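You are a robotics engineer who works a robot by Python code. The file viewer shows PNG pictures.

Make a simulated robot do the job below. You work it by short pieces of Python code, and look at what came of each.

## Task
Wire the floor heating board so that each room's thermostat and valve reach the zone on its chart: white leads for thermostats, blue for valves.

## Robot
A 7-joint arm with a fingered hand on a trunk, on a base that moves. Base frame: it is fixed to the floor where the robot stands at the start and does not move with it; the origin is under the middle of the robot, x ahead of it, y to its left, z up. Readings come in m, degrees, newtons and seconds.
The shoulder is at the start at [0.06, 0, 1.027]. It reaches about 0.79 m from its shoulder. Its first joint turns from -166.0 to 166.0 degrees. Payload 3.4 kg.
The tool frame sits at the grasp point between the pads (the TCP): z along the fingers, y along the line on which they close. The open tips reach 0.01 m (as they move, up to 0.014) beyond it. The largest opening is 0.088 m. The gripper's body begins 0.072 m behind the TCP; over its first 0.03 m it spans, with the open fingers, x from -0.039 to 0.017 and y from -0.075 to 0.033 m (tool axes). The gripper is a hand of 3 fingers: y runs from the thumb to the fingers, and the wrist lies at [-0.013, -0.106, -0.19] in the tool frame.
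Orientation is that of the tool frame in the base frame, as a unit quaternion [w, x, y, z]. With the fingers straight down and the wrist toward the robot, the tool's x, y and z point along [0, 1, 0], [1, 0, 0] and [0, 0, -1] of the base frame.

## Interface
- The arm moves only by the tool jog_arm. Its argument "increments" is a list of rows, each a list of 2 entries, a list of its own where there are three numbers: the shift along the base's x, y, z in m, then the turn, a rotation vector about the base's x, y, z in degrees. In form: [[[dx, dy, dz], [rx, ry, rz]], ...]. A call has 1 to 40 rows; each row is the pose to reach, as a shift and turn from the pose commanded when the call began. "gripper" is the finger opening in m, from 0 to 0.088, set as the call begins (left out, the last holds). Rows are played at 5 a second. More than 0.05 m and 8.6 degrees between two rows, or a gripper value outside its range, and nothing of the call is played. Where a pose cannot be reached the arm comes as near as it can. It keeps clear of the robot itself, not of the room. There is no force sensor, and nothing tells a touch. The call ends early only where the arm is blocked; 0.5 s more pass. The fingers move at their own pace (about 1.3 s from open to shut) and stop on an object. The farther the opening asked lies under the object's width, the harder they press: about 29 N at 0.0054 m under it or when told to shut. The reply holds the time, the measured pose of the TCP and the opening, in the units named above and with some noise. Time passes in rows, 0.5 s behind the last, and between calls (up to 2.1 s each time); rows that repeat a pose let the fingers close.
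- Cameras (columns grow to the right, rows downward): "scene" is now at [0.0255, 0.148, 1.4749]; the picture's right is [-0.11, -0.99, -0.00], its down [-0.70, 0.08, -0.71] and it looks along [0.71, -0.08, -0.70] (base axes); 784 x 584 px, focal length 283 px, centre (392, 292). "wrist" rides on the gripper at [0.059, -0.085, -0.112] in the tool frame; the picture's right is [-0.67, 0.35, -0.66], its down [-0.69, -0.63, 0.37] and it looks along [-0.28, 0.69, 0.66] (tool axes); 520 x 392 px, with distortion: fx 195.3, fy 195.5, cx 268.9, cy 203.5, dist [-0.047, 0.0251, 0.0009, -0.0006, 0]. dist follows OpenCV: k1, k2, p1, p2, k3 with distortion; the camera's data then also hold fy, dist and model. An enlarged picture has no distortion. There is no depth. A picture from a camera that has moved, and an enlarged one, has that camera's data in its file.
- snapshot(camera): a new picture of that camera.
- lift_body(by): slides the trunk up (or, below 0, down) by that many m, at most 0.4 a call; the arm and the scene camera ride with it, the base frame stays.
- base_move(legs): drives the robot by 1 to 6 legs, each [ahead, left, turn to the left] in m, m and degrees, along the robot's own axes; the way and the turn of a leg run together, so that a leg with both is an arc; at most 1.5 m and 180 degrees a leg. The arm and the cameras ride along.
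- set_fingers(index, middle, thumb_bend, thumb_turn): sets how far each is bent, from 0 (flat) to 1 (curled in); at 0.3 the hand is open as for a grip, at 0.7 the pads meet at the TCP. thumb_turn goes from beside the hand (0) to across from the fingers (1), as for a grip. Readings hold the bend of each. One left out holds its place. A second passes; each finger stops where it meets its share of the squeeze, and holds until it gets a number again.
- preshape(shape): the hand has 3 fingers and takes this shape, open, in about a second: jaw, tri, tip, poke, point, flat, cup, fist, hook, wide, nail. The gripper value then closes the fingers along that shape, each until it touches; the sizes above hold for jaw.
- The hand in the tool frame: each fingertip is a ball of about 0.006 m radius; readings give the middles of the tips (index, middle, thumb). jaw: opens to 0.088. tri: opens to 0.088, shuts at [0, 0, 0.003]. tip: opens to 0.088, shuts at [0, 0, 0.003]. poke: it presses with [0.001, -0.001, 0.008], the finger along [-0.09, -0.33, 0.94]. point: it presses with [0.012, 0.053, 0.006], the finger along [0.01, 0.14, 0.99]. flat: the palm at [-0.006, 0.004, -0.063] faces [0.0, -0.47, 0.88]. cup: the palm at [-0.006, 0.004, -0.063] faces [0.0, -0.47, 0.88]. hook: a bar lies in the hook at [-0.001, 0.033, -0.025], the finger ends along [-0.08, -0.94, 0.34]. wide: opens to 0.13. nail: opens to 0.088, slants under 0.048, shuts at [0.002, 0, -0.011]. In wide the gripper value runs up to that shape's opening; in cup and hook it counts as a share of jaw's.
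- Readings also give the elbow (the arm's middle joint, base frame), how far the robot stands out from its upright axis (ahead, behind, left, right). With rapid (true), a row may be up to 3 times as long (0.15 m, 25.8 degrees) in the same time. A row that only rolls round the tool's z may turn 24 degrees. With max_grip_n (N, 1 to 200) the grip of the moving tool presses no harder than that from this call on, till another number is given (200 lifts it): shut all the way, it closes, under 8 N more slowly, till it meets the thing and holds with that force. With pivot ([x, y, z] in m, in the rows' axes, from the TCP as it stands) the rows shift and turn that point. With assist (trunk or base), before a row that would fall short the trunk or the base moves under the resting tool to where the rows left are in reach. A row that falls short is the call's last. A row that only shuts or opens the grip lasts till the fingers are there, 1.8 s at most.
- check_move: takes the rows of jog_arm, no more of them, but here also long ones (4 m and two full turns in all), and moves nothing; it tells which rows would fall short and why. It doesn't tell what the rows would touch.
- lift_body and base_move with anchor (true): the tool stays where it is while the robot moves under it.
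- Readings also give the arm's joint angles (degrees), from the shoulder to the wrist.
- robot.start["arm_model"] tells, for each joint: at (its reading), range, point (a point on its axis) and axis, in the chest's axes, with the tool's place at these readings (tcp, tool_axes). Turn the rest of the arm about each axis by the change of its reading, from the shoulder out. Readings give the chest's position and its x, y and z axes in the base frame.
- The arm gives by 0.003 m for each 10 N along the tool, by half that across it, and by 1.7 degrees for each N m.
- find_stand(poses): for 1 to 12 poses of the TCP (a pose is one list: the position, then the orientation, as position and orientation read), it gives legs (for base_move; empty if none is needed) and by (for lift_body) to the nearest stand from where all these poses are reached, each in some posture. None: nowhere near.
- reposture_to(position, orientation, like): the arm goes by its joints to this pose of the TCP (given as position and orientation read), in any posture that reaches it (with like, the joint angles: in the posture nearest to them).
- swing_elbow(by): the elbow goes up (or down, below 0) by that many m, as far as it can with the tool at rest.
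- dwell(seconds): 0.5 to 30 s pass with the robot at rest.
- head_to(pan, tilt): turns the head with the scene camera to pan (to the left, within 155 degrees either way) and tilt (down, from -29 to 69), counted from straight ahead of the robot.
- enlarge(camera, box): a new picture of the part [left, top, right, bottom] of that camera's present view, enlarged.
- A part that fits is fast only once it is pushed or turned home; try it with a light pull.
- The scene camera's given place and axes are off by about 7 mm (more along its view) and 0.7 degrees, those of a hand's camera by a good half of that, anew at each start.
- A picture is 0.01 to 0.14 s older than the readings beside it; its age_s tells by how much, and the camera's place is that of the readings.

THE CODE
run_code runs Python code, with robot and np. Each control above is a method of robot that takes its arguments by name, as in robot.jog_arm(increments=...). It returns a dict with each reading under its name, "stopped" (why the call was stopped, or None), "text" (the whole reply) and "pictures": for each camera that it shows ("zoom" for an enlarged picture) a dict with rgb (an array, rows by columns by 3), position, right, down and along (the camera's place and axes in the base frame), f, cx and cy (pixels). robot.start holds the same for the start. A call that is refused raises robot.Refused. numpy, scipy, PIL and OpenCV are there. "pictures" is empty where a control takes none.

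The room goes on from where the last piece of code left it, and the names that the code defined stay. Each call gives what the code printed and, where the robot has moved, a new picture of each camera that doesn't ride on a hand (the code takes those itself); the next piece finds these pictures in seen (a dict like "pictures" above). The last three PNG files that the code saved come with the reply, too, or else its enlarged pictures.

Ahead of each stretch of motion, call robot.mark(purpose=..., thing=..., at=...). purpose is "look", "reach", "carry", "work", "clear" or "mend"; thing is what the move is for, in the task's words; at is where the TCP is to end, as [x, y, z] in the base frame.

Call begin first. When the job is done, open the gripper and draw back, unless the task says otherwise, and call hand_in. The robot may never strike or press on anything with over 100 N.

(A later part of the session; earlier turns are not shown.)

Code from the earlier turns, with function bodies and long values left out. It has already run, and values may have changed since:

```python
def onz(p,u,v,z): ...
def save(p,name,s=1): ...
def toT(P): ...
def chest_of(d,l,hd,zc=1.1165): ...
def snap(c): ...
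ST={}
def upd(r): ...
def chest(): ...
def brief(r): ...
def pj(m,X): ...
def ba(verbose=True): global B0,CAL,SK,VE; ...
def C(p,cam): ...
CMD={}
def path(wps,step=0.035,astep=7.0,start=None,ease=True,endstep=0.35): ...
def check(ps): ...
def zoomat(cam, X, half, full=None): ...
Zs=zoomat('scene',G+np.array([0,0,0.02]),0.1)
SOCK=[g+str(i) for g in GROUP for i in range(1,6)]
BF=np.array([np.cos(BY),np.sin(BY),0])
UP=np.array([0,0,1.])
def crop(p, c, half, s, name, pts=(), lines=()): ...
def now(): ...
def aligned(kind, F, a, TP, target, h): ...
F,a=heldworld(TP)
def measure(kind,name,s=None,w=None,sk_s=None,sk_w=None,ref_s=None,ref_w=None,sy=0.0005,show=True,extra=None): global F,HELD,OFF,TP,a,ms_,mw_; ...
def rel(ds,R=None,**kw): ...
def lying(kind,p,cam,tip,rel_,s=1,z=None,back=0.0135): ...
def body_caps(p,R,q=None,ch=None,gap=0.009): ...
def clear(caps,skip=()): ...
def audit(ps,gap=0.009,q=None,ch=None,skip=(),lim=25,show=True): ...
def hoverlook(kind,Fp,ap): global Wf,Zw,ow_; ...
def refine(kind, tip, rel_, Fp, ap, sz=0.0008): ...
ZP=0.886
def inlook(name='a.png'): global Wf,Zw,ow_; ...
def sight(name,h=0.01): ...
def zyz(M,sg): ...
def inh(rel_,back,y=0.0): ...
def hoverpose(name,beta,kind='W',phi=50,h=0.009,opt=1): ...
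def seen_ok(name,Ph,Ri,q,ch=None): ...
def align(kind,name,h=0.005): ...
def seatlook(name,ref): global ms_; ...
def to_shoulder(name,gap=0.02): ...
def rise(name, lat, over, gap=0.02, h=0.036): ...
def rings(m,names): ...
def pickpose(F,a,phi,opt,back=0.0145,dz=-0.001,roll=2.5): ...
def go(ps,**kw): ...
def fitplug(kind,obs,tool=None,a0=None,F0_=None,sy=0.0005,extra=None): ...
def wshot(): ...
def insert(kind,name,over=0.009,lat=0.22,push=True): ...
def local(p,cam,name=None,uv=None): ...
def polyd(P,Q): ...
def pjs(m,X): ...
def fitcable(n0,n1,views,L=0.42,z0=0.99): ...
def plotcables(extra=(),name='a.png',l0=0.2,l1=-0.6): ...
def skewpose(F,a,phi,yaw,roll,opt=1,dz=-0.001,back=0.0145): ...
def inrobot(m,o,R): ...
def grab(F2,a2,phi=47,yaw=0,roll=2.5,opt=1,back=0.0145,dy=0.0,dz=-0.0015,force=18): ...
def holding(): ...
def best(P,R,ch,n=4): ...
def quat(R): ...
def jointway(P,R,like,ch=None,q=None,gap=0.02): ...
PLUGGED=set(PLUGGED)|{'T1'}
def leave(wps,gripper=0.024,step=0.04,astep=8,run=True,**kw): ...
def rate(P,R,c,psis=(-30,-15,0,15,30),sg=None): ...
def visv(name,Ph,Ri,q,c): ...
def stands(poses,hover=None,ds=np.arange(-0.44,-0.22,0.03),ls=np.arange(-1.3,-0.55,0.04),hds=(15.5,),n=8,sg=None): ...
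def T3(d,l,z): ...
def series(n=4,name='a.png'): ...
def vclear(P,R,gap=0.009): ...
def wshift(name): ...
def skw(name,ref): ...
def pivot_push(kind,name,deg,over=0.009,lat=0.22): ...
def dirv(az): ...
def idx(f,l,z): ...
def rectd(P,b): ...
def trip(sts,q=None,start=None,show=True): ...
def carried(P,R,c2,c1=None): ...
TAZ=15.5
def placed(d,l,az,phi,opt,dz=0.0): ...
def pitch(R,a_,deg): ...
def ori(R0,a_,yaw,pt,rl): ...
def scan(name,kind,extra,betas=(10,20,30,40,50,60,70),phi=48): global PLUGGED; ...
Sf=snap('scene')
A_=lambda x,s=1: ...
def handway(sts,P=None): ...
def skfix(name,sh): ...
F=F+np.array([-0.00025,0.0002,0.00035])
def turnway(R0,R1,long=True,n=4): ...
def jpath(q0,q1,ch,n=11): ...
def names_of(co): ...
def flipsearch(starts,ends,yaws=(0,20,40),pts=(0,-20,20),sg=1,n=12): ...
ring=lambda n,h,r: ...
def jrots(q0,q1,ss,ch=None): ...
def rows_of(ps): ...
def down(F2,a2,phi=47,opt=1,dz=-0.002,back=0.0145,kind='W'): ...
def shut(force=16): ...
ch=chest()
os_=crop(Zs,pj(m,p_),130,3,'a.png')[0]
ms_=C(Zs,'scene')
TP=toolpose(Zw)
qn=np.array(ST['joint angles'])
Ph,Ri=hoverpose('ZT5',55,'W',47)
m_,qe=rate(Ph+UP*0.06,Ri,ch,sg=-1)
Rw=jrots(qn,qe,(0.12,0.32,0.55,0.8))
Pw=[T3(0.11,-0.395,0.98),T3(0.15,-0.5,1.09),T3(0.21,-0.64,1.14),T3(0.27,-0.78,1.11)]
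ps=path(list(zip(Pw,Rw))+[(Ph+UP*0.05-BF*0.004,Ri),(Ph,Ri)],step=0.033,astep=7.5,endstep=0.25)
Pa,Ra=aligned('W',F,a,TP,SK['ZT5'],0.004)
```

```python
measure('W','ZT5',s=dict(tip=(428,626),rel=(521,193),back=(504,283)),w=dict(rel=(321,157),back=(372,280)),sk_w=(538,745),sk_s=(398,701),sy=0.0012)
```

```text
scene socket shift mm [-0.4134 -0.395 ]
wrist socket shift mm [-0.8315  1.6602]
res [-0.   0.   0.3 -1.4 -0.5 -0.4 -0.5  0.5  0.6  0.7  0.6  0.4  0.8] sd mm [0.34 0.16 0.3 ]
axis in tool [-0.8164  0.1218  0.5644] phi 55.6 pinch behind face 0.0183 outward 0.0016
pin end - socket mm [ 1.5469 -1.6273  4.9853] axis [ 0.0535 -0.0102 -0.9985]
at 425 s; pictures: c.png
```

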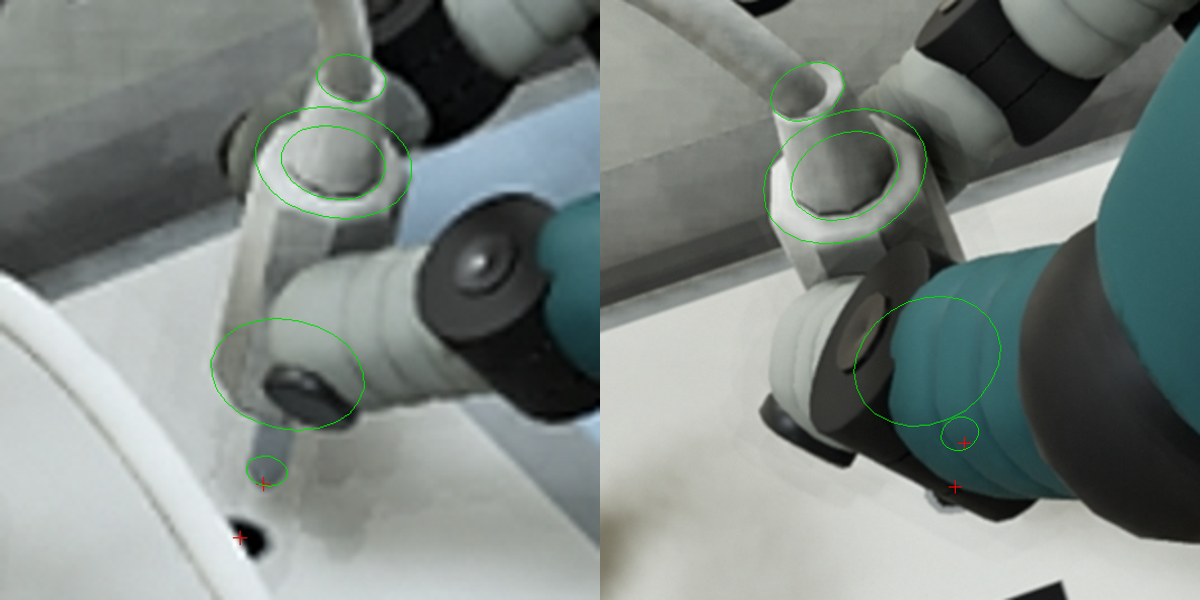

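```python
robot.mark(purpose='work',thing='white plug into thermostat zone 5',at=[float(x) for x in CMD['p']-UP*0.019])
ok=insert('W','ZT5')
seatlook('ZT5','ZV1')
```

```text
t 426.6 rows 5 stop None pos [ 0.7495 -0.2036  0.957 ] err mm [ 0.4 -2.2 -0.4] deg 0.5 gap 0.0058 q [27.6, 54.5, -24.7, 79.8, -85.3, -67.9, 127.5]
entered: moved [ -3.    1.1 -11.8] asked [ -1.5469   1.6273 -10.9853]
t 428.1 rows 6 stop None pos [ 0.7504 -0.2014  0.9464] err mm [ 1.1 -2.   6. ] deg 0.6 gap 0.0039 q [28.0, 56.3, -24.0, 79.1, -84.3, -67.7, 126.2]
pushed: moved [  0.9   2.2 -10.6] asked [  0.1982   1.9701 -17.    ] [[0.001, 0.0095, 0.0034], [-0.0075, -0.0014, -0.05], [-0.0028, -0.0096, 0.0012]]
scene SOCKET NOT FOUND
at 428 s; pictures: scene, b.png, a.png
```

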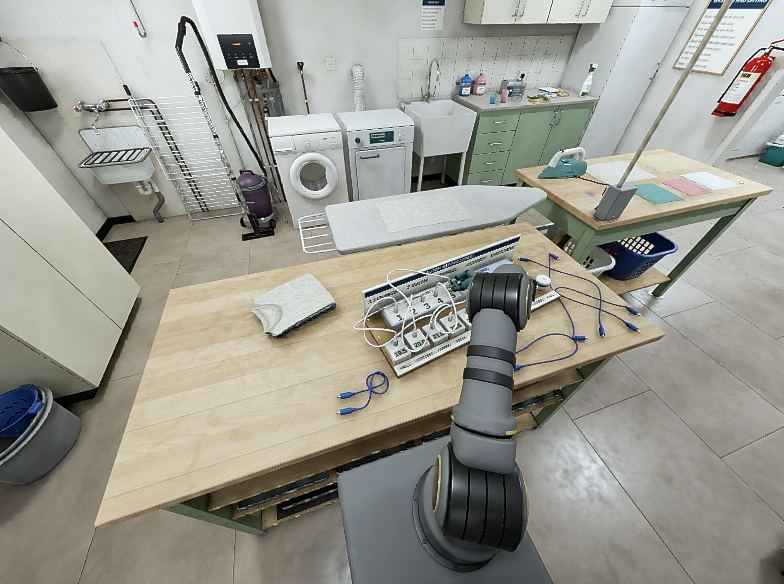

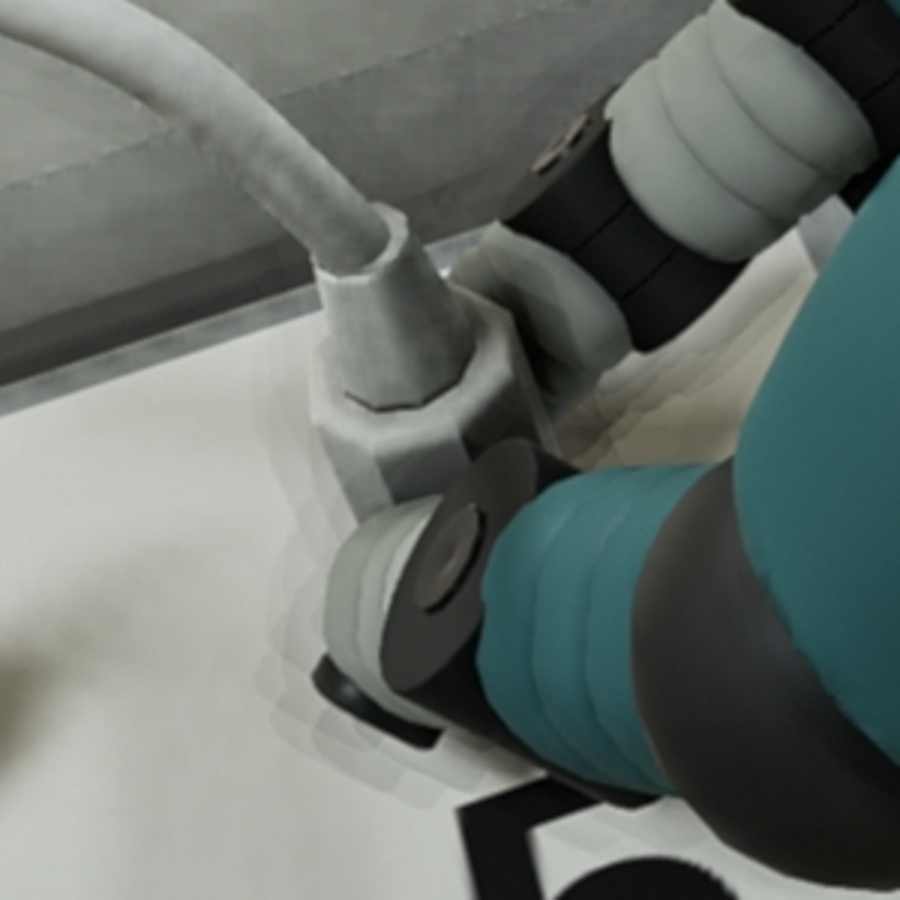

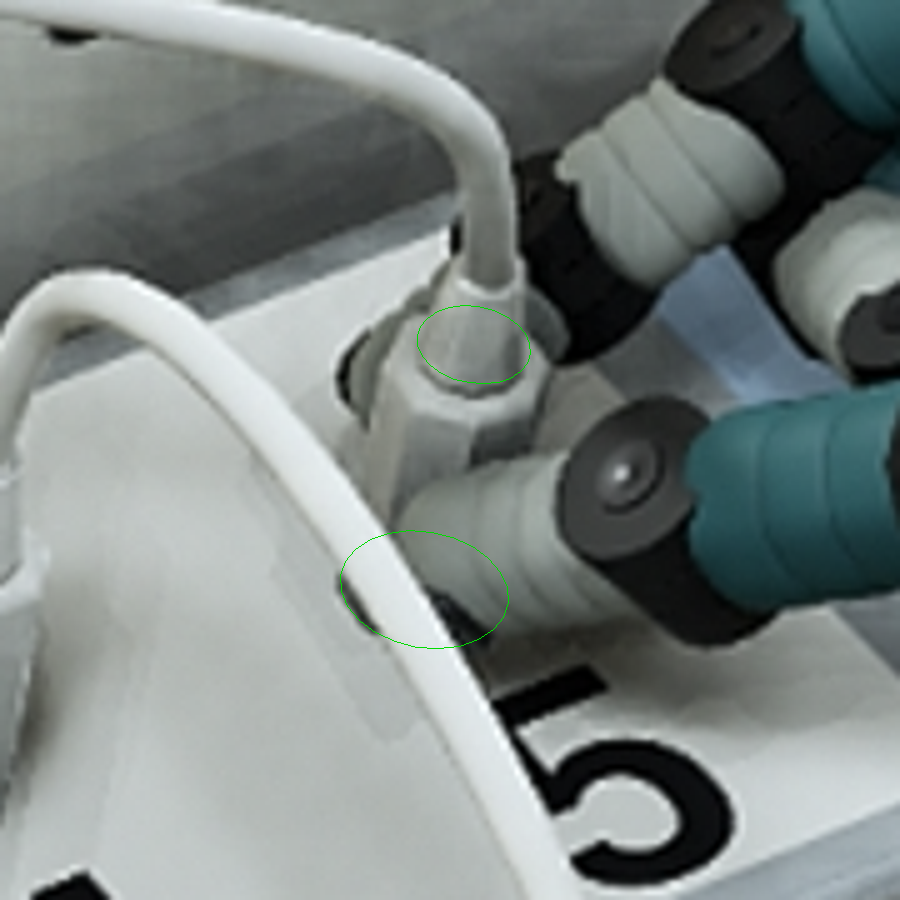

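```python
PLUGGED.add('ZT5');old=set(PLUGGED)
print({n:np.round(toT(SK[n]),3).tolist() for n in SOCK if 'V' in n})
bs=(10,20,30,40,50,60,70,80)
scan('ZV1','B',[],bs);scan('V2','B',['ZV1'],bs);scan('ZV2','B',['ZV1','V2'],bs);scan('V1','B',['ZV1','V2','ZV2'],bs)
d4=['ZV1','V2','ZV2','V1']
scan('ZV3','B',d4,bs);scan('V5','B',d4+['ZV3'],bs);scan('ZV4','B',d4+['ZV3','V5'],bs);scan('V3','B',d4+['ZV3','V5','ZV4'],bs);scan('ZV5','B',d4+['ZV3','V5','ZV4','V3'],bs);scan('V4','B',d4+['ZV3','V5','ZV4','V3','ZV5'],bs)
S_=snap('scene');save(zoomat('scene',T3(0.1,-0.52,0.89),0.085,S_),'a.png');save(zoomat('scene',T3(0.15,-1.15,0.89),0.3,S_),'b.png')
```

```text
{'V1': [0.221, -0.933], 'V2': [0.232, -0.991], 'V3': [0.243, -1.049], 'V4': [0.253, -1.107], 'V5': [0.264, -1.165], 'ZV1': [0.326, -0.912], 'ZV2': [0.335, -0.957], 'ZV3': [0.343, -1.003], 'ZV4': [0.351, -1.048], 'ZV5': [0.36, -1.093]}
ZV1 10 {}
ZV1 20 {}
ZV1 30 {}
ZV1 40 {}
ZV1 50 {}
ZV1 60 {}
ZV1 70 {'sign': (13.0, 'finger')}
ZV1 80 {'sign': (8.1, 'finger')}
V2 10 {'valves': (5.7, 'tip')}
V2 20 {'valves': (5.7, 'tip')}
V2 30 {'valves': (5.7, 'tip')}
V2 40 {'valves': (5.7, 'tip')}
V2 50 {'valves': (5.7, 'tip')}
V2 60 {'valves': (5.7, 'tip')}
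V2 70 {'valves': (5.7, 'tip')}
V2 80 {'valves': (5.7, 'tip')}
ZV2 10 {'plugV2': (9.3, 'palm')}
ZV2 20 {'plugV2': (5.4, 'flange')}
ZV2 30 {'plugV2': (-2.1, 'flange')}
ZV2 40 {'plugV2': (-1.5, 'flange')}
ZV2 50 {'plugV2': (6.7, 'flange')}
ZV2 60 {}
ZV2 70 {'sign': (13.0, 'finger')}
ZV2 80 {'sign': (8.1, 'finger')}
V1 10 {'valves': (5.7, 'tip'), 'plugV2': (13.7, 'finger')}
V1 20 {'valves': (5.7, 'tip'), 'plugV2': (9.2, 'finger')}
V1 30 {'valves': (5.7, 'tip'), 'plugV2': (7.0, 'mid')}
V1 40 {'valves': (5.7, 'tip'), 'plugV2': (3.4, 'mid')}
V1 50 {'valves': (5.7, 'tip'), 'plugV2': (-2.9, 'mid')}
V1 60 {'valves': (5.7, 'tip'), 'plugV2': (-7.3, 'mid')}
V1 70 {'valves': (5.7, 'tip'), 'plugV2': (-6.2, 'mid')}
V1 80 {'valves': (5.7, 'tip'), 'plugV2': (2.0, 'palm')}
ZV3 10 {'plugV2': (-2.7, 'flange')}
ZV3 20 {'plugV2': (1.4, 'flange')}
ZV3 30 {'plugV2': (12.2, 'flange')}
ZV3 40 {}
ZV3 50 {}
ZV3 60 {}
ZV3 70 {'sign': (13.0, 'finger')}
ZV3 80 {'sign': (8.1, 'finger')}
V5 10 {'valves': (5.7, 'tip')}
V5 20 {'valves': (5.7, 'tip')}
V5 30 {'valves': (5.7, 'tip')}
V5 40 {'valves': (5.7, 'tip')}
V5 50 {'valves': (5.7, 'tip')}
V5 60 {'valves': (5.7, 'tip')}
V5 70 {'valves': (5.7, 'tip')}
V5 80 {'valves': (5.7, 'tip')}
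ZV4 10 {}
ZV4 20 {}
ZV4 30 {}
ZV4 40 {}
ZV4 50 {}
ZV4 60 {}
ZV4 70 {'sign': (13.1, 'finger'), 'plugV5': (12.0, 'flange')}
ZV4 80 {'sign': (8.1, 'finger')}
V3 10 {'valves': (5.7, 'tip')}
V3 20 {'valves': (5.7, 'tip')}
V3 30 {'valves': (5.7, 'tip')}
V3 40 {'valves': (5.7, 'tip')}
V3 50 {'valves': (5.7, 'tip')}
V3 60 {'valves': (5.7, 'tip')}
V3 70 {'valves': (5.7, 'tip')}
V3 80 {'valves': (5.7, 'tip')}
ZV5 10 {'plugV3': (9.8, 'flange')}
ZV5 20 {}
ZV5 30 {}
ZV5 40 {'plugV5': (6.6, 'flange')}
ZV5 50 {'plugV5': (-0.5, 'flange')}
ZV5 60 {'plugV5': (1.0, 'flange')}
ZV5 70 {'sign': (13.1, 'finger'), 'plugV5': (10.4, 'flange')}
ZV5 80 {'sign': (8.2, 'finger')}
V4 10 {'valves': (5.7, 'tip'), 'plugV5': (13.7, 'finger')}
V4 20 {'valves': (5.7, 'tip'), 'plugV5': (9.2, 'finger')}
V4 30 {'valves': (5.7, 'tip'), 'plugV5': (7.0, 'mid')}
V4 40 {'valves': (5.7, 'tip'), 'plugV5': (3.4, 'mid')}
V4 50 {'valves': (5.7, 'tip'), 'plugV5': (-2.9, 'mid')}
V4 60 {'valves': (5.7, 'tip'), 'plugV5': (-7.3, 'mid')}
V4 70 {'valves': (5.7, 'tip'), 'plugV5': (-6.2, 'mid')}
V4 80 {'valves': (5.7, 'tip'), 'plugV5': (2.0, 'palm')}
at 428 s; pictures: a.png, b.png
```

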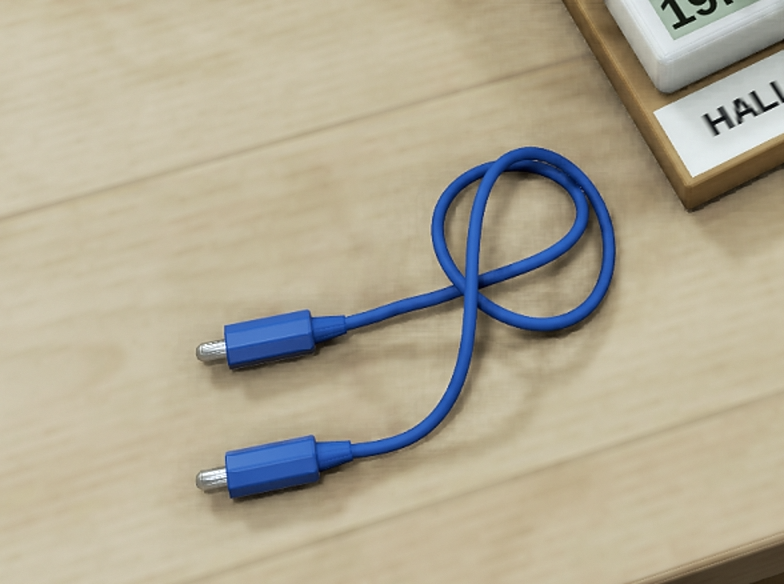

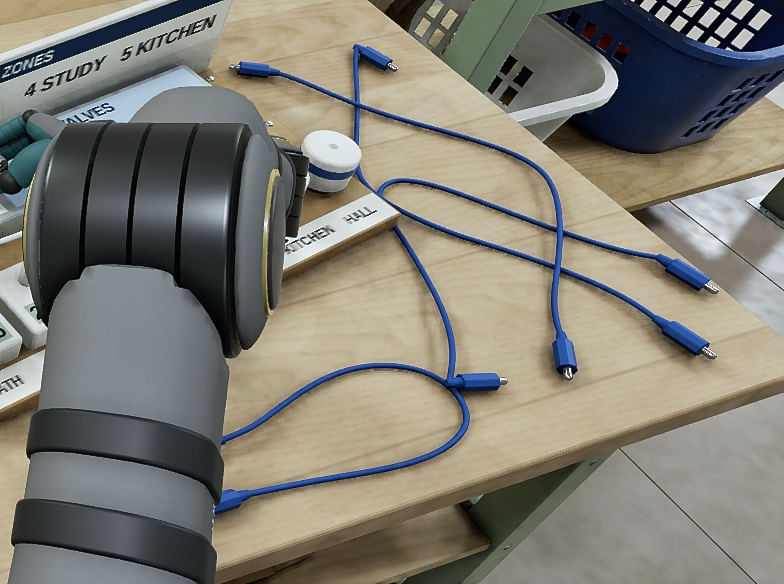

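```python
pk=[placed(0.10,-0.895,90,47,1),placed(0.06,-0.895,90,47,1),placed(0.059,-0.478,92,47,1)]
def tab(ds,ls,pk,hov,hd=15.5,sg=-1):
    for d in ds:
        for l in ls:
            c=chest_of(d,l,hd,1.1067);row=[]
            for nm,bs in hov:
                t_=[]
                for b in bs:
                    Ph,Ri=hoverpose(nm,b,'B',49);mm,q=rate(Ph,Ri,c,sg=sg)
                    t_.append('%d:%d/%.0f/%d'%(b,mm,visv(nm,Ph,Ri,q,c),q[5]) if q is not None else '%d:-'%b)
                row.append(nm+' '+' '.join(t_))
            print(d,l,[round(rate(P,R,c,sg=sg)[0]) for P,R in pk],' | '.join(row))
tab((-0.24,-0.3),(-0.63,-0.7,-0.76,-0.82,-0.88,-0.94),pk,[('ZV1',(40,50,60)),('V2',(40,55,70)),('ZV2',(60,)),('V1',(25,))])
```

```text
-0.24 -0.63 [-6, -1, 28] ZV1 40:48/5/-41 50:43/6/-51 60:39/6/-61 | V2 40:48/6/-53 55:43/7/-68 70:26/9/-87 | ZV2 60:27/7/-69 | V1 25:33/4/-39
-0.24 -0.7 [1, 1, 29] ZV1 40:46/5/-37 50:53/5/-45 60:48/5/-54 | V2 40:44/4/-48 55:53/6/-61 70:40/7/-74 | ZV2 60:41/6/-58 | V1 25:19/3/-37
-0.24 -0.76 [6, 4, 35] ZV1 40:36/4/-34 50:44/4/-41 60:53/4/-49 | V2 40:31/4/-45 55:44/4/-56 70:46/6/-68 | ZV2 60:48/5/-52 | V1 25:10/1/-36
-0.24 -0.82 [9, 9, 39] ZV1 40:29/3/-32 50:35/4/-37 60:43/4/-44 | V2 40:20/3/-42 55:32/3/-51 70:45/5/-62 | ZV2 60:52/4/-47 | V1 25:2/-4/-35
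-0.24 -0.88 [11, 16, 42] ZV1 40:24/-1/-30 50:29/3/-34 60:36/3/-40 | V2 40:11/2/-40 55:21/2/-48 70:33/3/-57 | ZV2 60:43/4/-43 | V1 25:-
-0.24 -0.94 [17, 17, 42] ZV1 40:22/-12/-28 50:25/1/-31 60:31/3/-36 | V2 40:4/-0/-37 55:13/1/-44 70:24/2/-52 | ZV2 60:36/3/-38 | V1 25:-
-0.3 -0.63 [-99, -13, 22] ZV1 40:36/6/-38 50:30/6/-50 60:22/7/-64 | V2 40:40/6/-49 55:33/7/-67 70:- | ZV2 60:- | V1 25:43/5/-33
-0.3 -0.7 [-7, -2, 26] ZV1 40:48/6/-33 50:41/6/-42 60:37/6/-53 | V2 40:51/5/-44 55:45/6/-58 70:39/8/-74 | ZV2 60:26/6/-59 | V1 25:30/3/-31
-0.3 -0.76 [2, 3, 31] ZV1 40:51/5/-29 50:49/5/-37 60:44/5/-47 | V2 40:42/4/-40 55:52/5/-53 70:48/6/-66 | ZV2 60:36/6/-51 | V1 25:21/-1/-31
-0.3 -0.82 [7, 7, 35] ZV1 40:44/4/-26 50:51/5/-33 60:50/5/-41 | V2 40:32/4/-37 55:43/4/-48 70:53/5/-60 | ZV2 60:43/5/-45 | V1 25:14/-12/-30
-0.3 -0.88 [12, 11, 35] ZV1 40:39/-2/-24 50:44/4/-29 60:52/4/-37 | V2 40:23/3/-35 55:33/3/-44 70:46/4/-55 | ZV2 60:49/5/-40 | V1 25:10/-14/-31
-0.3 -0.94 [15, 17, 34] ZV1 40:37/-11/-22 50:41/3/-25 60:47/4/-32 | V2 40:17/1/-32 55:26/3/-40 70:37/3/-50 | ZV2 60:53/4/-35 | V1 25:9/-3/-32
at 428 s; pictures: none, as the robot has not moved
```

```python
def flush(name,ref=None,fn='a.png'):
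    global ms_,os_,Zs
    Zs=zoomat('scene',SK[name]+UP*0.02,0.07);ms_=local(Zs,'scene',ref) if ref else C(Zs,'scene');tt=np.linspace(0,2*np.pi,25)
    ring=lambda h,r:[pj(ms_,SK[name]+[r*np.cos(x),r*np.sin(x),h]) for x in tt]
    os_=crop(Zs,pj(ms_,SK[name]+UP*0.015),90,5,fn,lines=[ring(0,0.0065),ring(0.0263,0.0043)])[0]
ps=leave([(T3(0.24,-0.90,1.07),CMD['R'])],run=False,skip=('ZT5',))
robot.mark(purpose='clear',thing='white plug in thermostat zone 5',at=[float(x) for x in ps[-1][0]])
go(ps,gripper=0.022);flush('ZT5','ZV1')
```

```text
rows 10 end q [ 34.  40. -29.  83. -97. -79. 136.] err 0.0000 margin 35 max dq 4 min|q6| 67 {'ctl': (5.1, 'mid', 0), 'sign': (23.3, 'finger', 0), 'plugZT4': (23.9, 'tip', 0)}
t 430.6 rows 10 stop None pos [ 0.6947 -0.271   1.0708] err mm [ 1.  -3.2  0.8] deg 0.6 gap 0.0232 q [32.6, 40.9, -32.1, 82.0, -95.5, -80.1, 135.7]
scene socket shift mm [-0.5405 -0.128 ]
at 431 s; pictures: scene, a.png
```

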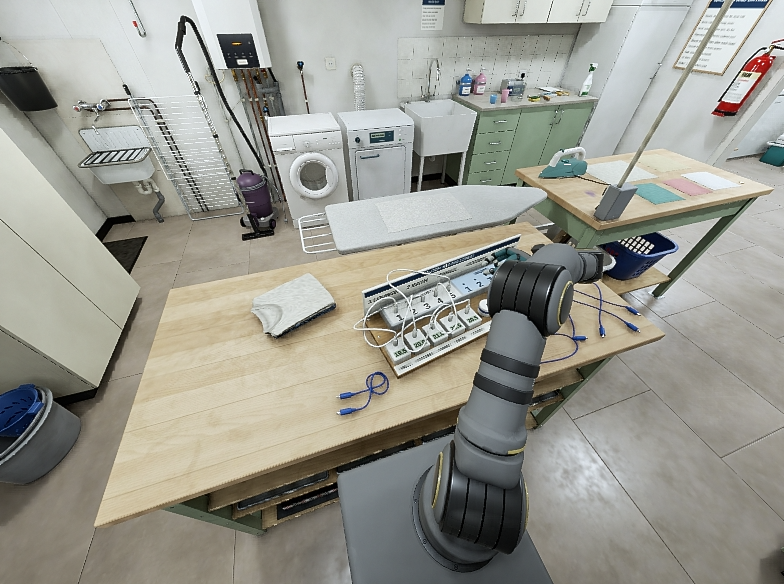

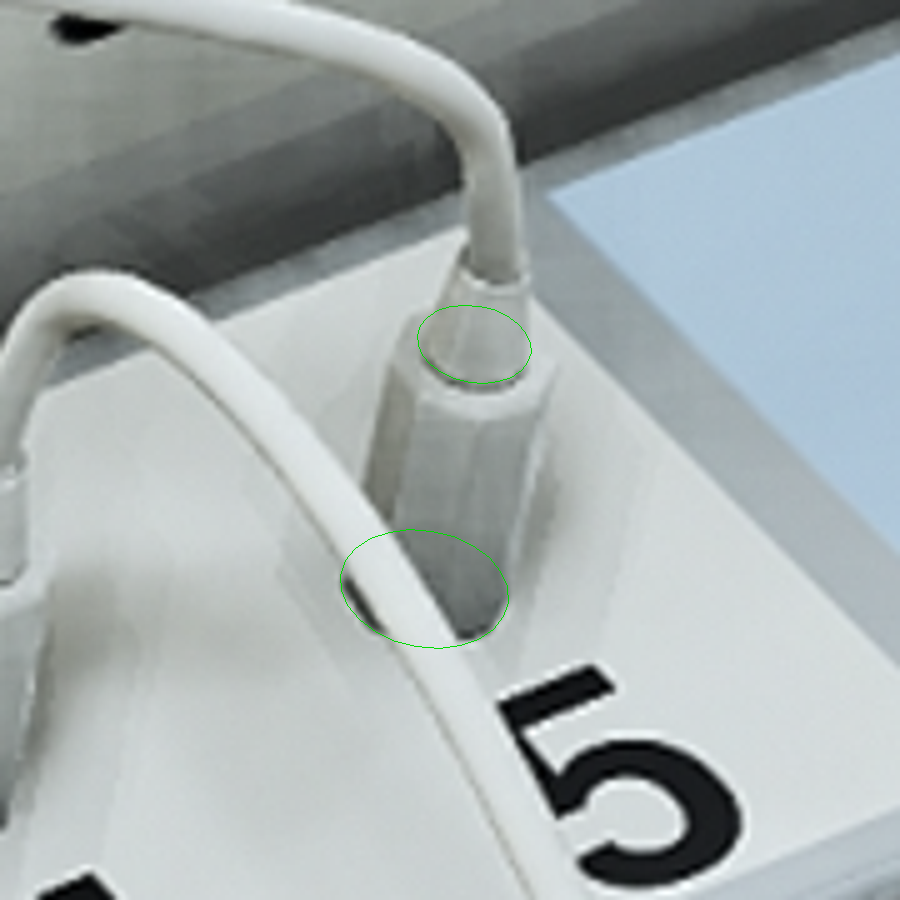

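```python
robot.mark(purpose='reach',thing='blue lead for the LOUNGE valve',at=[float(x) for x in pk[0][0]])
r=upd(robot.base_move(legs=trip([(-0.285,-0.905,15.5)])));brief(r);now();print(toT(chest()[0]))
S_=snap('scene');Z1=zoomat('scene',T3(0.08,-0.895,ZP),0.06,S_);save(Z1,'a.png');save(zoomat('scene',T3(0.2,-0.9,0.92),0.3,S_),'b.png')
```

```text
[[-0.037, -0.278, -0.093]] {'table1': 0.038, 'table2': 0.852, 'cupboard': 0.786, 'pole': 0.73}
t 432.7 stop None pos [0.7334, -0.5498, 1.0707] gap 0.0232 q [32.5, 40.9, -32.1, 82.1, -95.6, -80.1, 135.7] chest [0.1886, -0.4141, 1.1067] hd 15.6
[-0.2858 -0.9055]
at 433 s; pictures: scene, a.png, b.png
```

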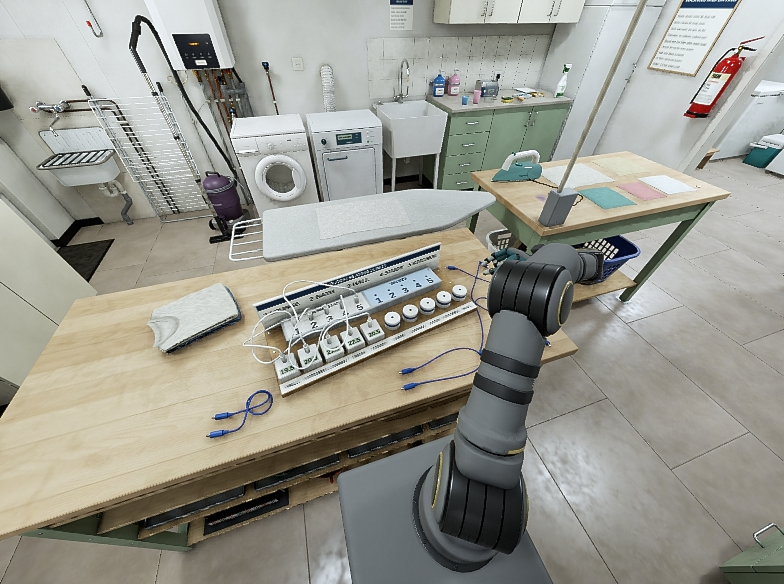

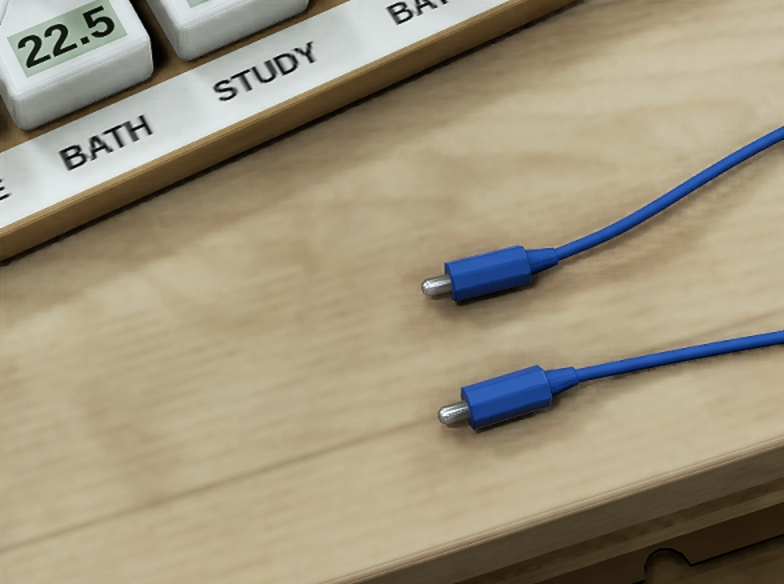

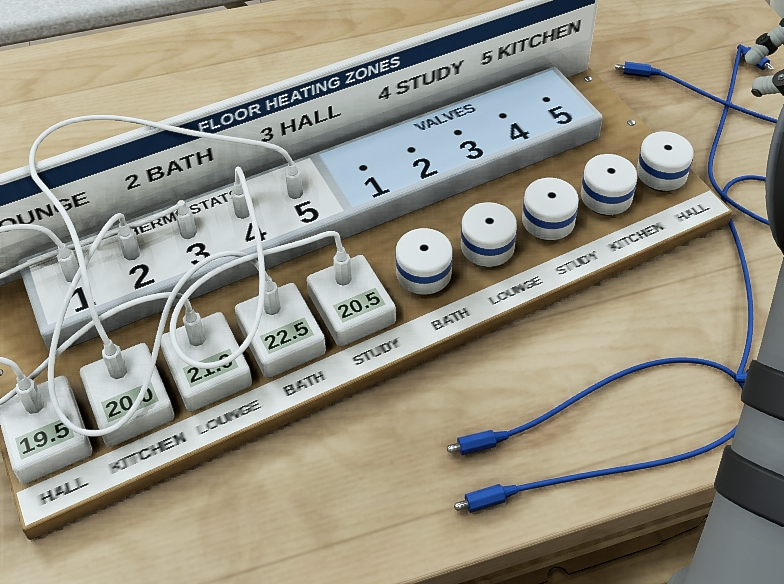

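```python
FB,aB,_=lying('B',Z1,'scene',(449,415),(577,375))
Fp,ap,az=lying('B',Z1,'scene',(432,287),(556,257))
Pp,Rp=pickpose(Fp,ap,47,1);ch=chest();qn=np.array(ST['joint angles'])
m_,qe=rate(Pp+UP*0.035,Rp,ch,sg=-1);print(m_,np.round(qe),vclear(Pp-UP*0.001,Rp,0.022))
Rw=jrots(qn,qe,(0.25,0.5,0.75))
Pw=[T3(0.19,-1.10,1.06),T3(0.16,-1.02,1.03),T3(0.125,-0.945,0.98)]
ps=path(list(zip(Pw,Rw))+[(Pp+UP*0.03,Rp)],step=0.04,astep=8.3);Q=audit(ps+[(Pp,Rp)],gap=0.022,lim=30);print(np.round(Q[::5]));print(check(ps+[(Pp,Rp)]))
```

```text
len 0.0425 (model 0.0425) az 106.2 face [ 0.4993 -0.3274  0.886 ] table [ 0.0368 -0.9053]
len 0.0420 (model 0.0425) az 102.9 face [ 0.5424 -0.3244  0.886 ] table [ 0.0791 -0.914 ]
11.000681240686106 [   3.   45.  -21.   95. -151. -100.  -49.] (21.8, 'cam')
rows 29 end q [  -2.   53.  -29.   93. -145.  -99.  -55.] err 0.0000 margin 14 max dq 9 min|q6| 81 {'board': (20.2, 'cam', 28), 'valves': (28.9, 'cam', 28), 'table': (-1.2, 'tip', 28)}
[[  33.   41.  -31.   82.  -97.  -81.  132.]
 [  29.   39.  -28.   79. -109.  -87.  105.]
 [  23.   35.  -23.   83. -121.  -92.   74.]
 [  16.   33.  -20.   90. -130.  -94.   39.]
 [   9.   35.  -19.   96. -139.  -96.    2.]
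 [   4.   44.  -22.   95. -147. -100.  -40.]]
every row is in reach
fingertips at the last pose, as now bent (base frame): [[0.53, -0.343, 0.886], [0.557, -0.361, 0.921], [0.563, -0.335, 0.886]]
at 433 s; pictures: scene
```

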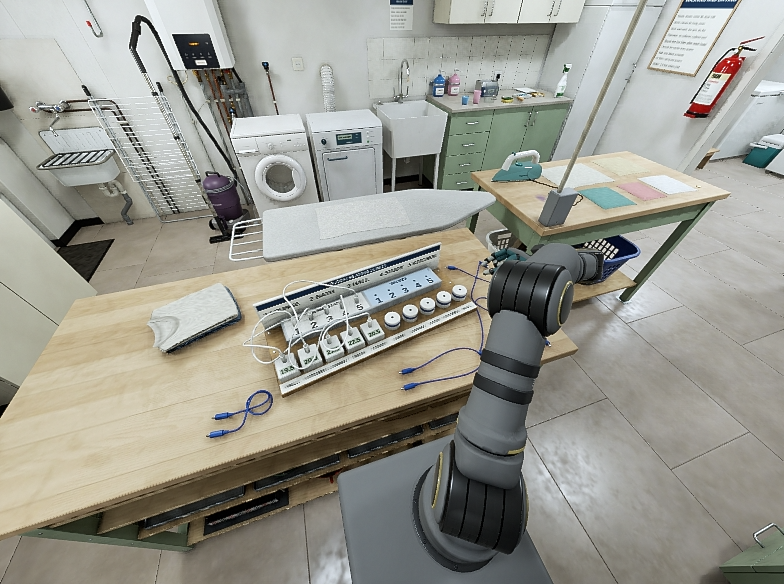

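```python
go(ps);hoverlook('B',Fp,ap)
```

```text
t 439.0 rows 28 stop None pos [ 0.5473 -0.3405  0.9165] err mm [ 1.2 -0.2 -0.9] deg 0.1 gap 0.0232 q [15.2, 44.5, -6.3, 94.2, -157.6, -96.1, -42.6]
at 439 s; pictures: scene, a.png
```

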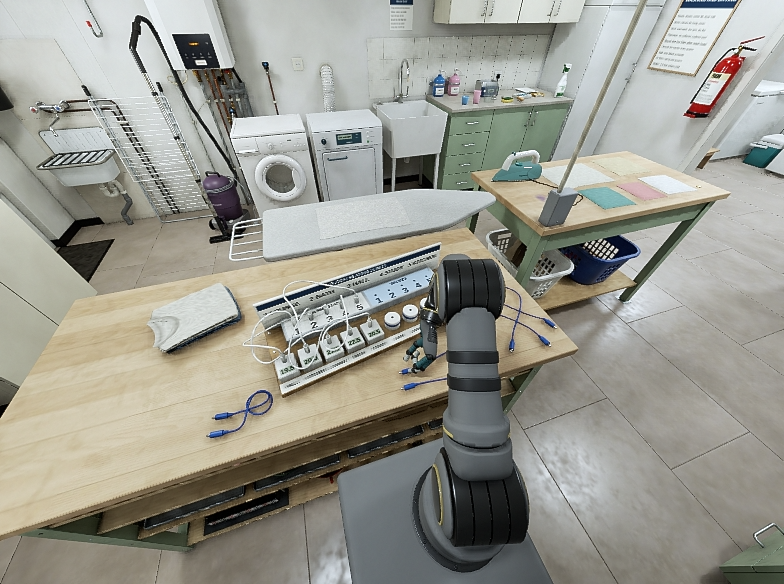

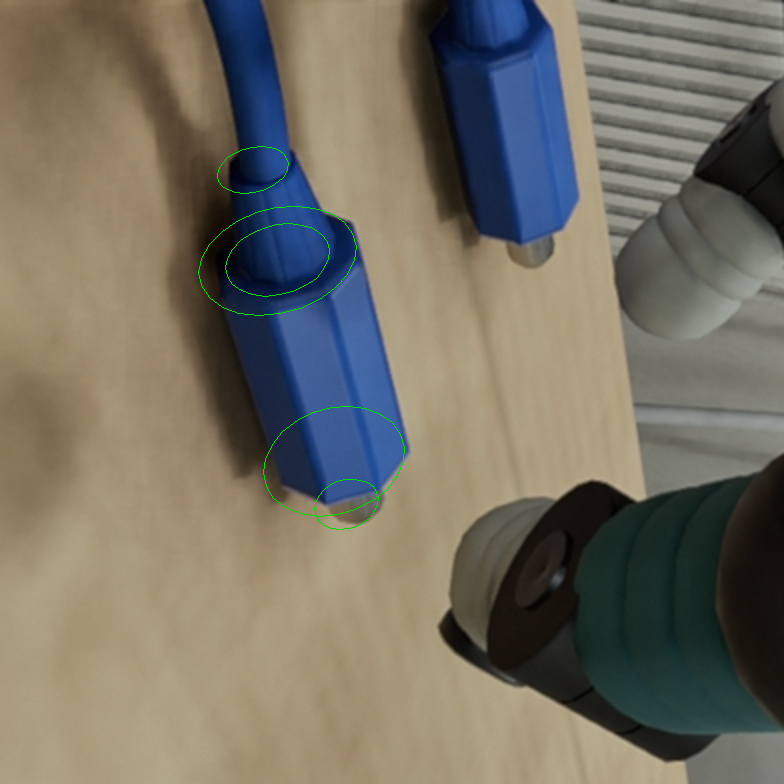

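```python
F2,a2=refine('B',(355,496),(262,163),Fp,ap)
grab(F2,a2,dz=-0.002,force=14,back=0.015);holding()
r=rel([UP*0.005,UP*0.014,UP*0.022]);print(holding());inlook('b.png')
```

```text
shift mm [-0.8908 -0.3337  0.4117] daz 0.2 res [-0.1  0.1 -0.  -0.  -0.7 -0.3  0.5  0.1]
t 440.3 rows 4 stop None pos [ 0.5459 -0.3427  0.8886] err mm [ 0.5 -1.6  1.8] deg 0.4 gap 0.0239 q [13.5, 49.0, -8.7, 93.2, -155.9, -93.5, -45.1]
t 441.6 rows 3 stop None pos [ 0.5452 -0.343   0.8895] err mm [-0.2 -1.9  2.7] deg 0.3 gap 0.0036 q [13.5, 49.1, -8.7, 93.1, -156.0, -93.9, -45.0]
[[0.0005, 0.0115, 0.0056], [-0.0071, -0.0034, -0.0413], [-0.0016, -0.0102, 0.0023]]
tips apart 0.0217 [0.0005 0.0115 0.0056] [-0.0016 -0.0102  0.0023]
t 442.8 rows 3 stop None pos [ 0.5455 -0.34    0.9099] err mm [0.1 1.1 1.1] deg 0.4 gap 0.0032 q [13.0, 45.7, -9.0, 94.5, -156.1, -95.4, -44.1]
tips apart 0.0195 [0.0006 0.009  0.0042] [-0.0009 -0.0105  0.0029]
True
at 443 s; pictures: scene, a.png, b.png
```

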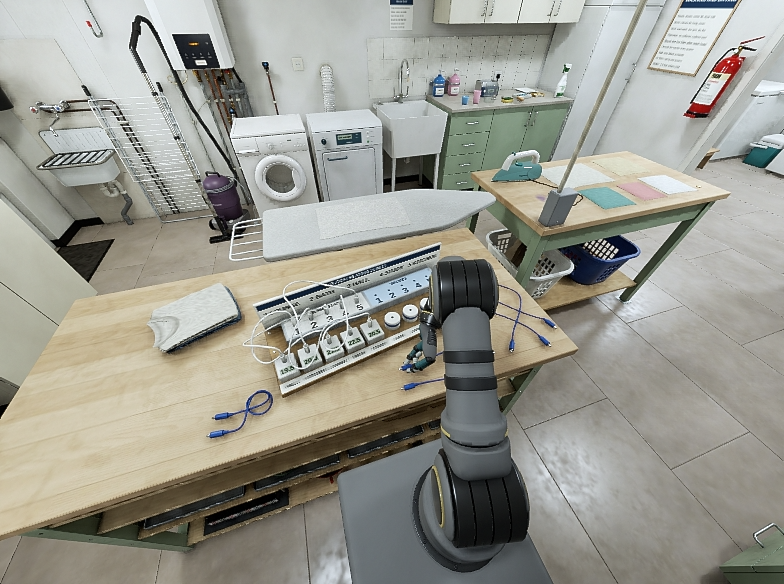

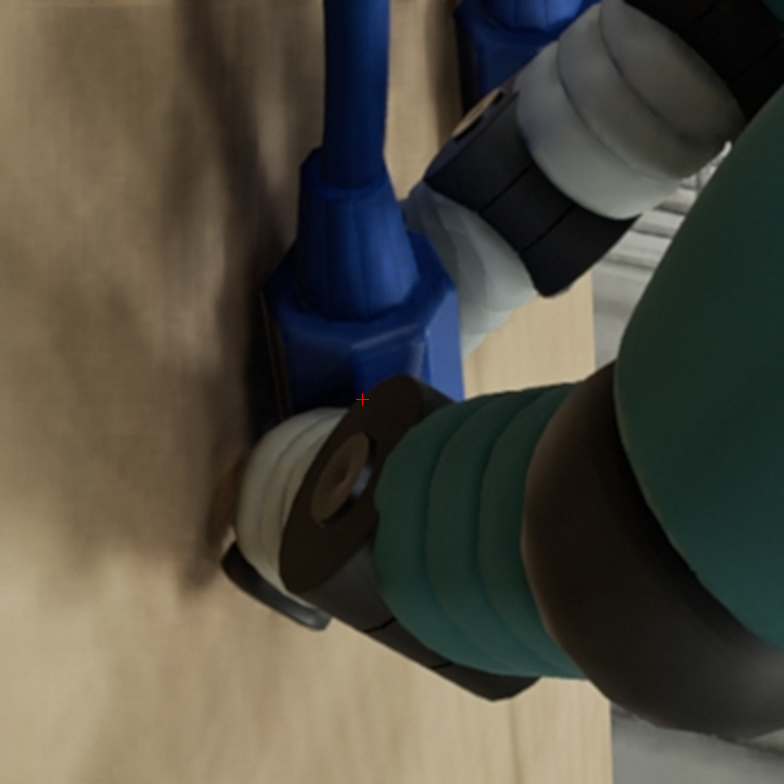

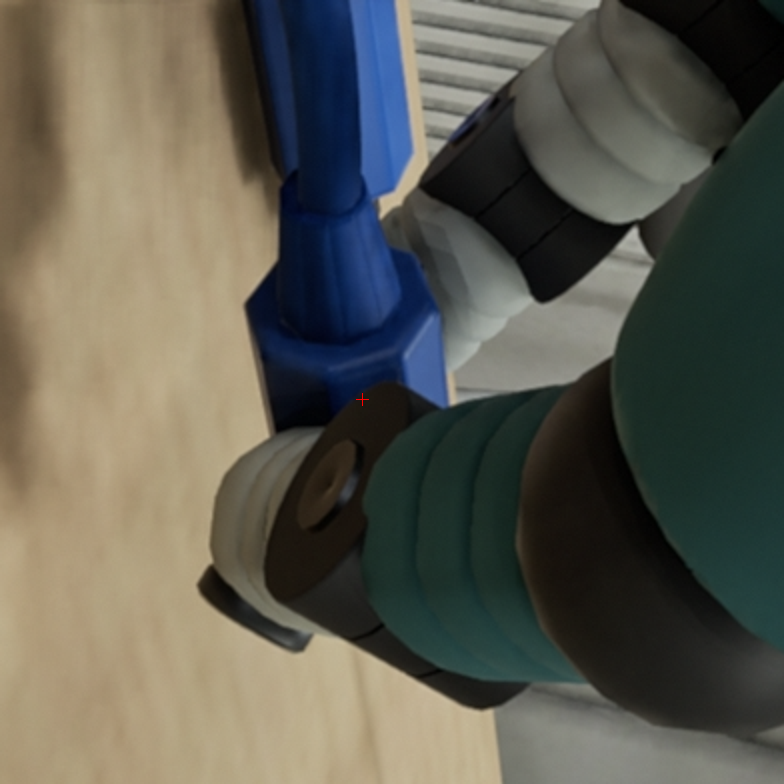

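```python
inh((322,190),(338,306),y=-0.0007)
qn=np.array(ST['joint angles']);Ph,Ri=hoverpose('ZV1',58,'B',49,h=0.011);m_,qe=rate(Ph+UP*0.05,Ri,ch,sg=-1);print(m_,np.round(qe))
Rw=jrots(qn,qe,(0.15,0.45,0.78))
Pw=[T3(0.115,-0.925,0.98),T3(0.2,-0.92,1.06),T3(0.28,-0.915,1.07)]
ps=path(list(zip(Pw,Rw))+[(Ph+UP*0.04-BF*0.004,Ri),(Ph,Ri)],step=0.03,astep=7.5,endstep=0.25);Q=audit(ps,skip=('ZV1',))
assert len(ps)<=40
robot.mark(purpose='carry',thing='blue lead for the LOUNGE valve to valve zone 1',at=[float(x) for x in Ph])
go(ps);print(holding());sight('ZV1')
```

```text
len 0.0105 phi 47.3 off 0.0005 behind back 0.0098
44.3710442189021 [ 16.  30.   0. 103. -84. -33. 122.]
rows 31 end q [ -7.  40. -28. 103. -66. -46. 116.] err 0.0000 margin 10 max dq 8 min|q6| 46 {'sign': (22.8, 'finger', 30)}
t 449.5 rows 31 stop None pos [ 0.7787 -0.2576  0.9676] err mm [-0.9  1.2  1.2] deg 0.3 gap 0.0035 q [0.3, 38.0, -18.2, 102.7, -69.3, -41.5, 114.3]
tips apart 0.0203 [0.0001 0.0098 0.0034] [-0.0013 -0.0105  0.003 ]
True
at 450 s; pictures: scene, a.png, b.png, c.png
```

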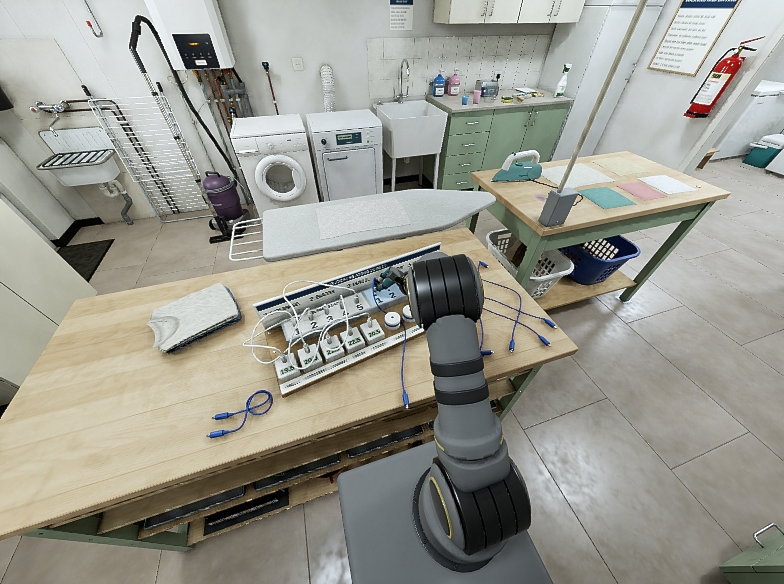

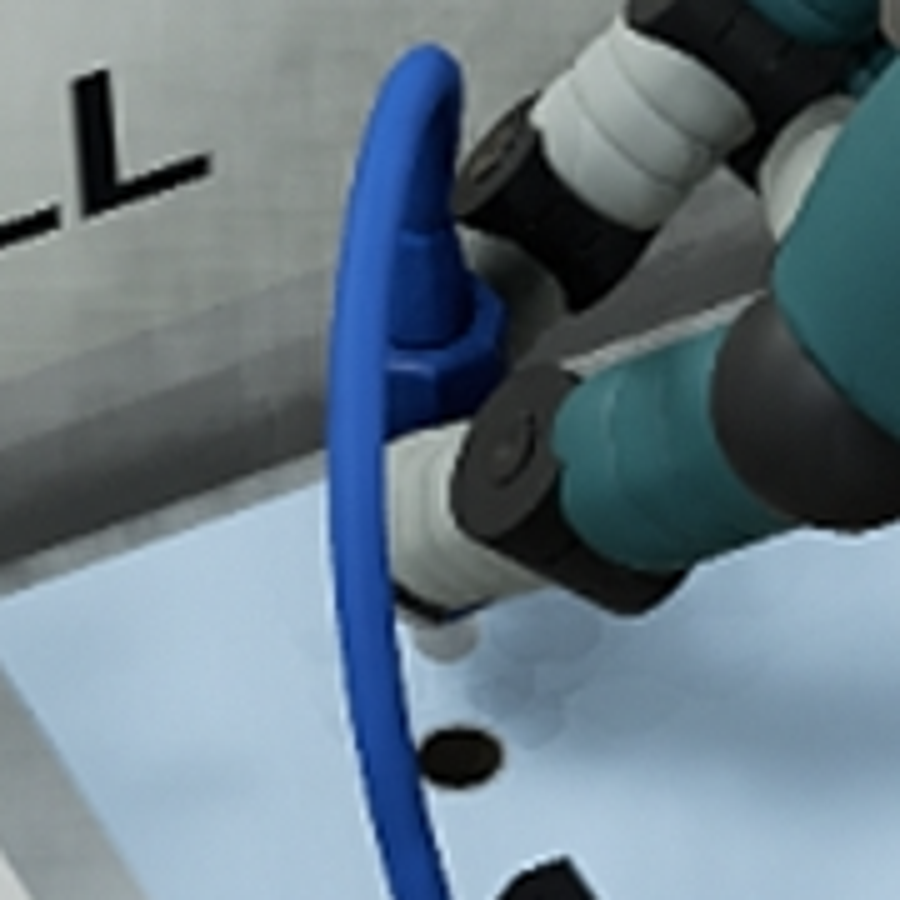

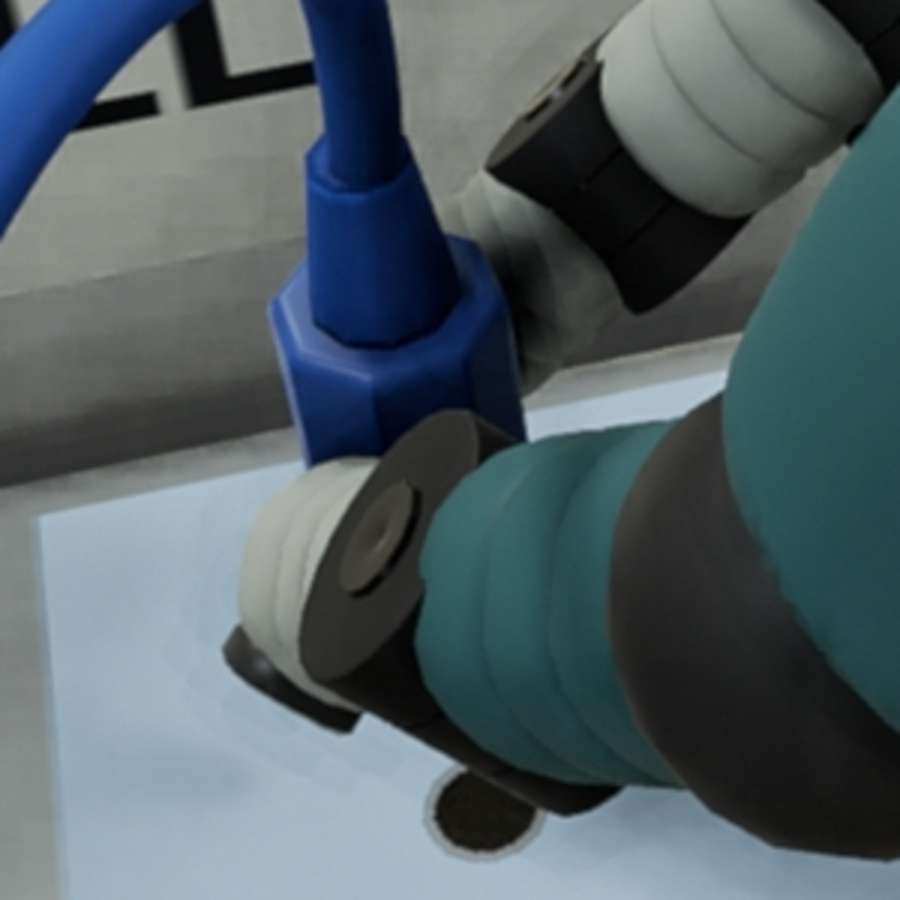

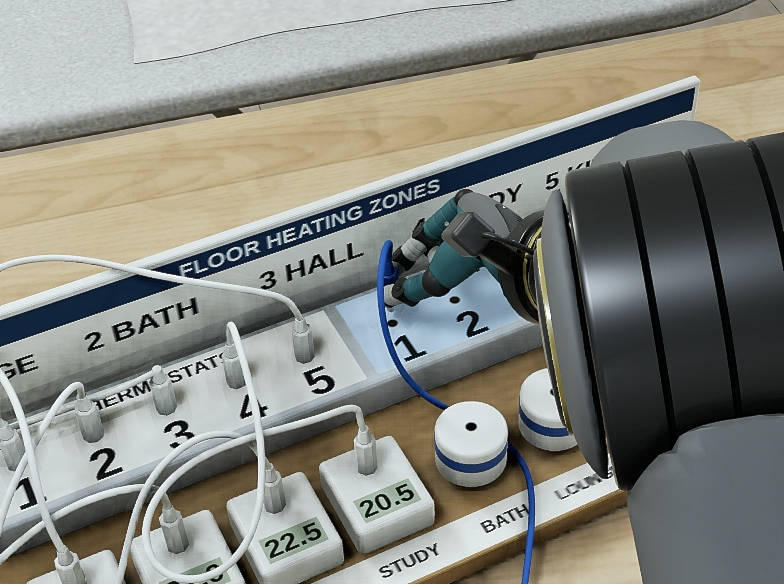

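```python
measure('B','ZV1',s=dict(tip=(446,632),rel=(420,212),back=(422,312)),w=dict(rel=(358,160),back=(386,293)),sk_w=(485,812),sk_s=(460,757),sy=0.0012)
X=onz(C(Sf,'scene'),406,400,ZP);print(toT(X));save(zoomat('scene',X+0.05*dirv(TAZ),0.13,Sf),'a.png')
```

```text
scene socket shift mm [-0.615  -0.2401]
wrist socket shift mm [-1.491  1.256]
res [-0.  -0.3 -0.6 -0.9  0.6 -0.3  0.3 -0.4 -0.5  1.5  0.8  0.4 -0.2] sd mm [0.59 0.17 0.56]
axis in tool [-0.7644 -0.0252  0.6442] phi 49.9 pinch behind face 0.0161 outward 0.0016
pin end - socket mm [-0.409   0.5192 10.9744] axis [-0.0307 -0.0116 -0.9995]
[ 0.0075 -0.8984]
at 450 s; pictures: c.png, a.png
```

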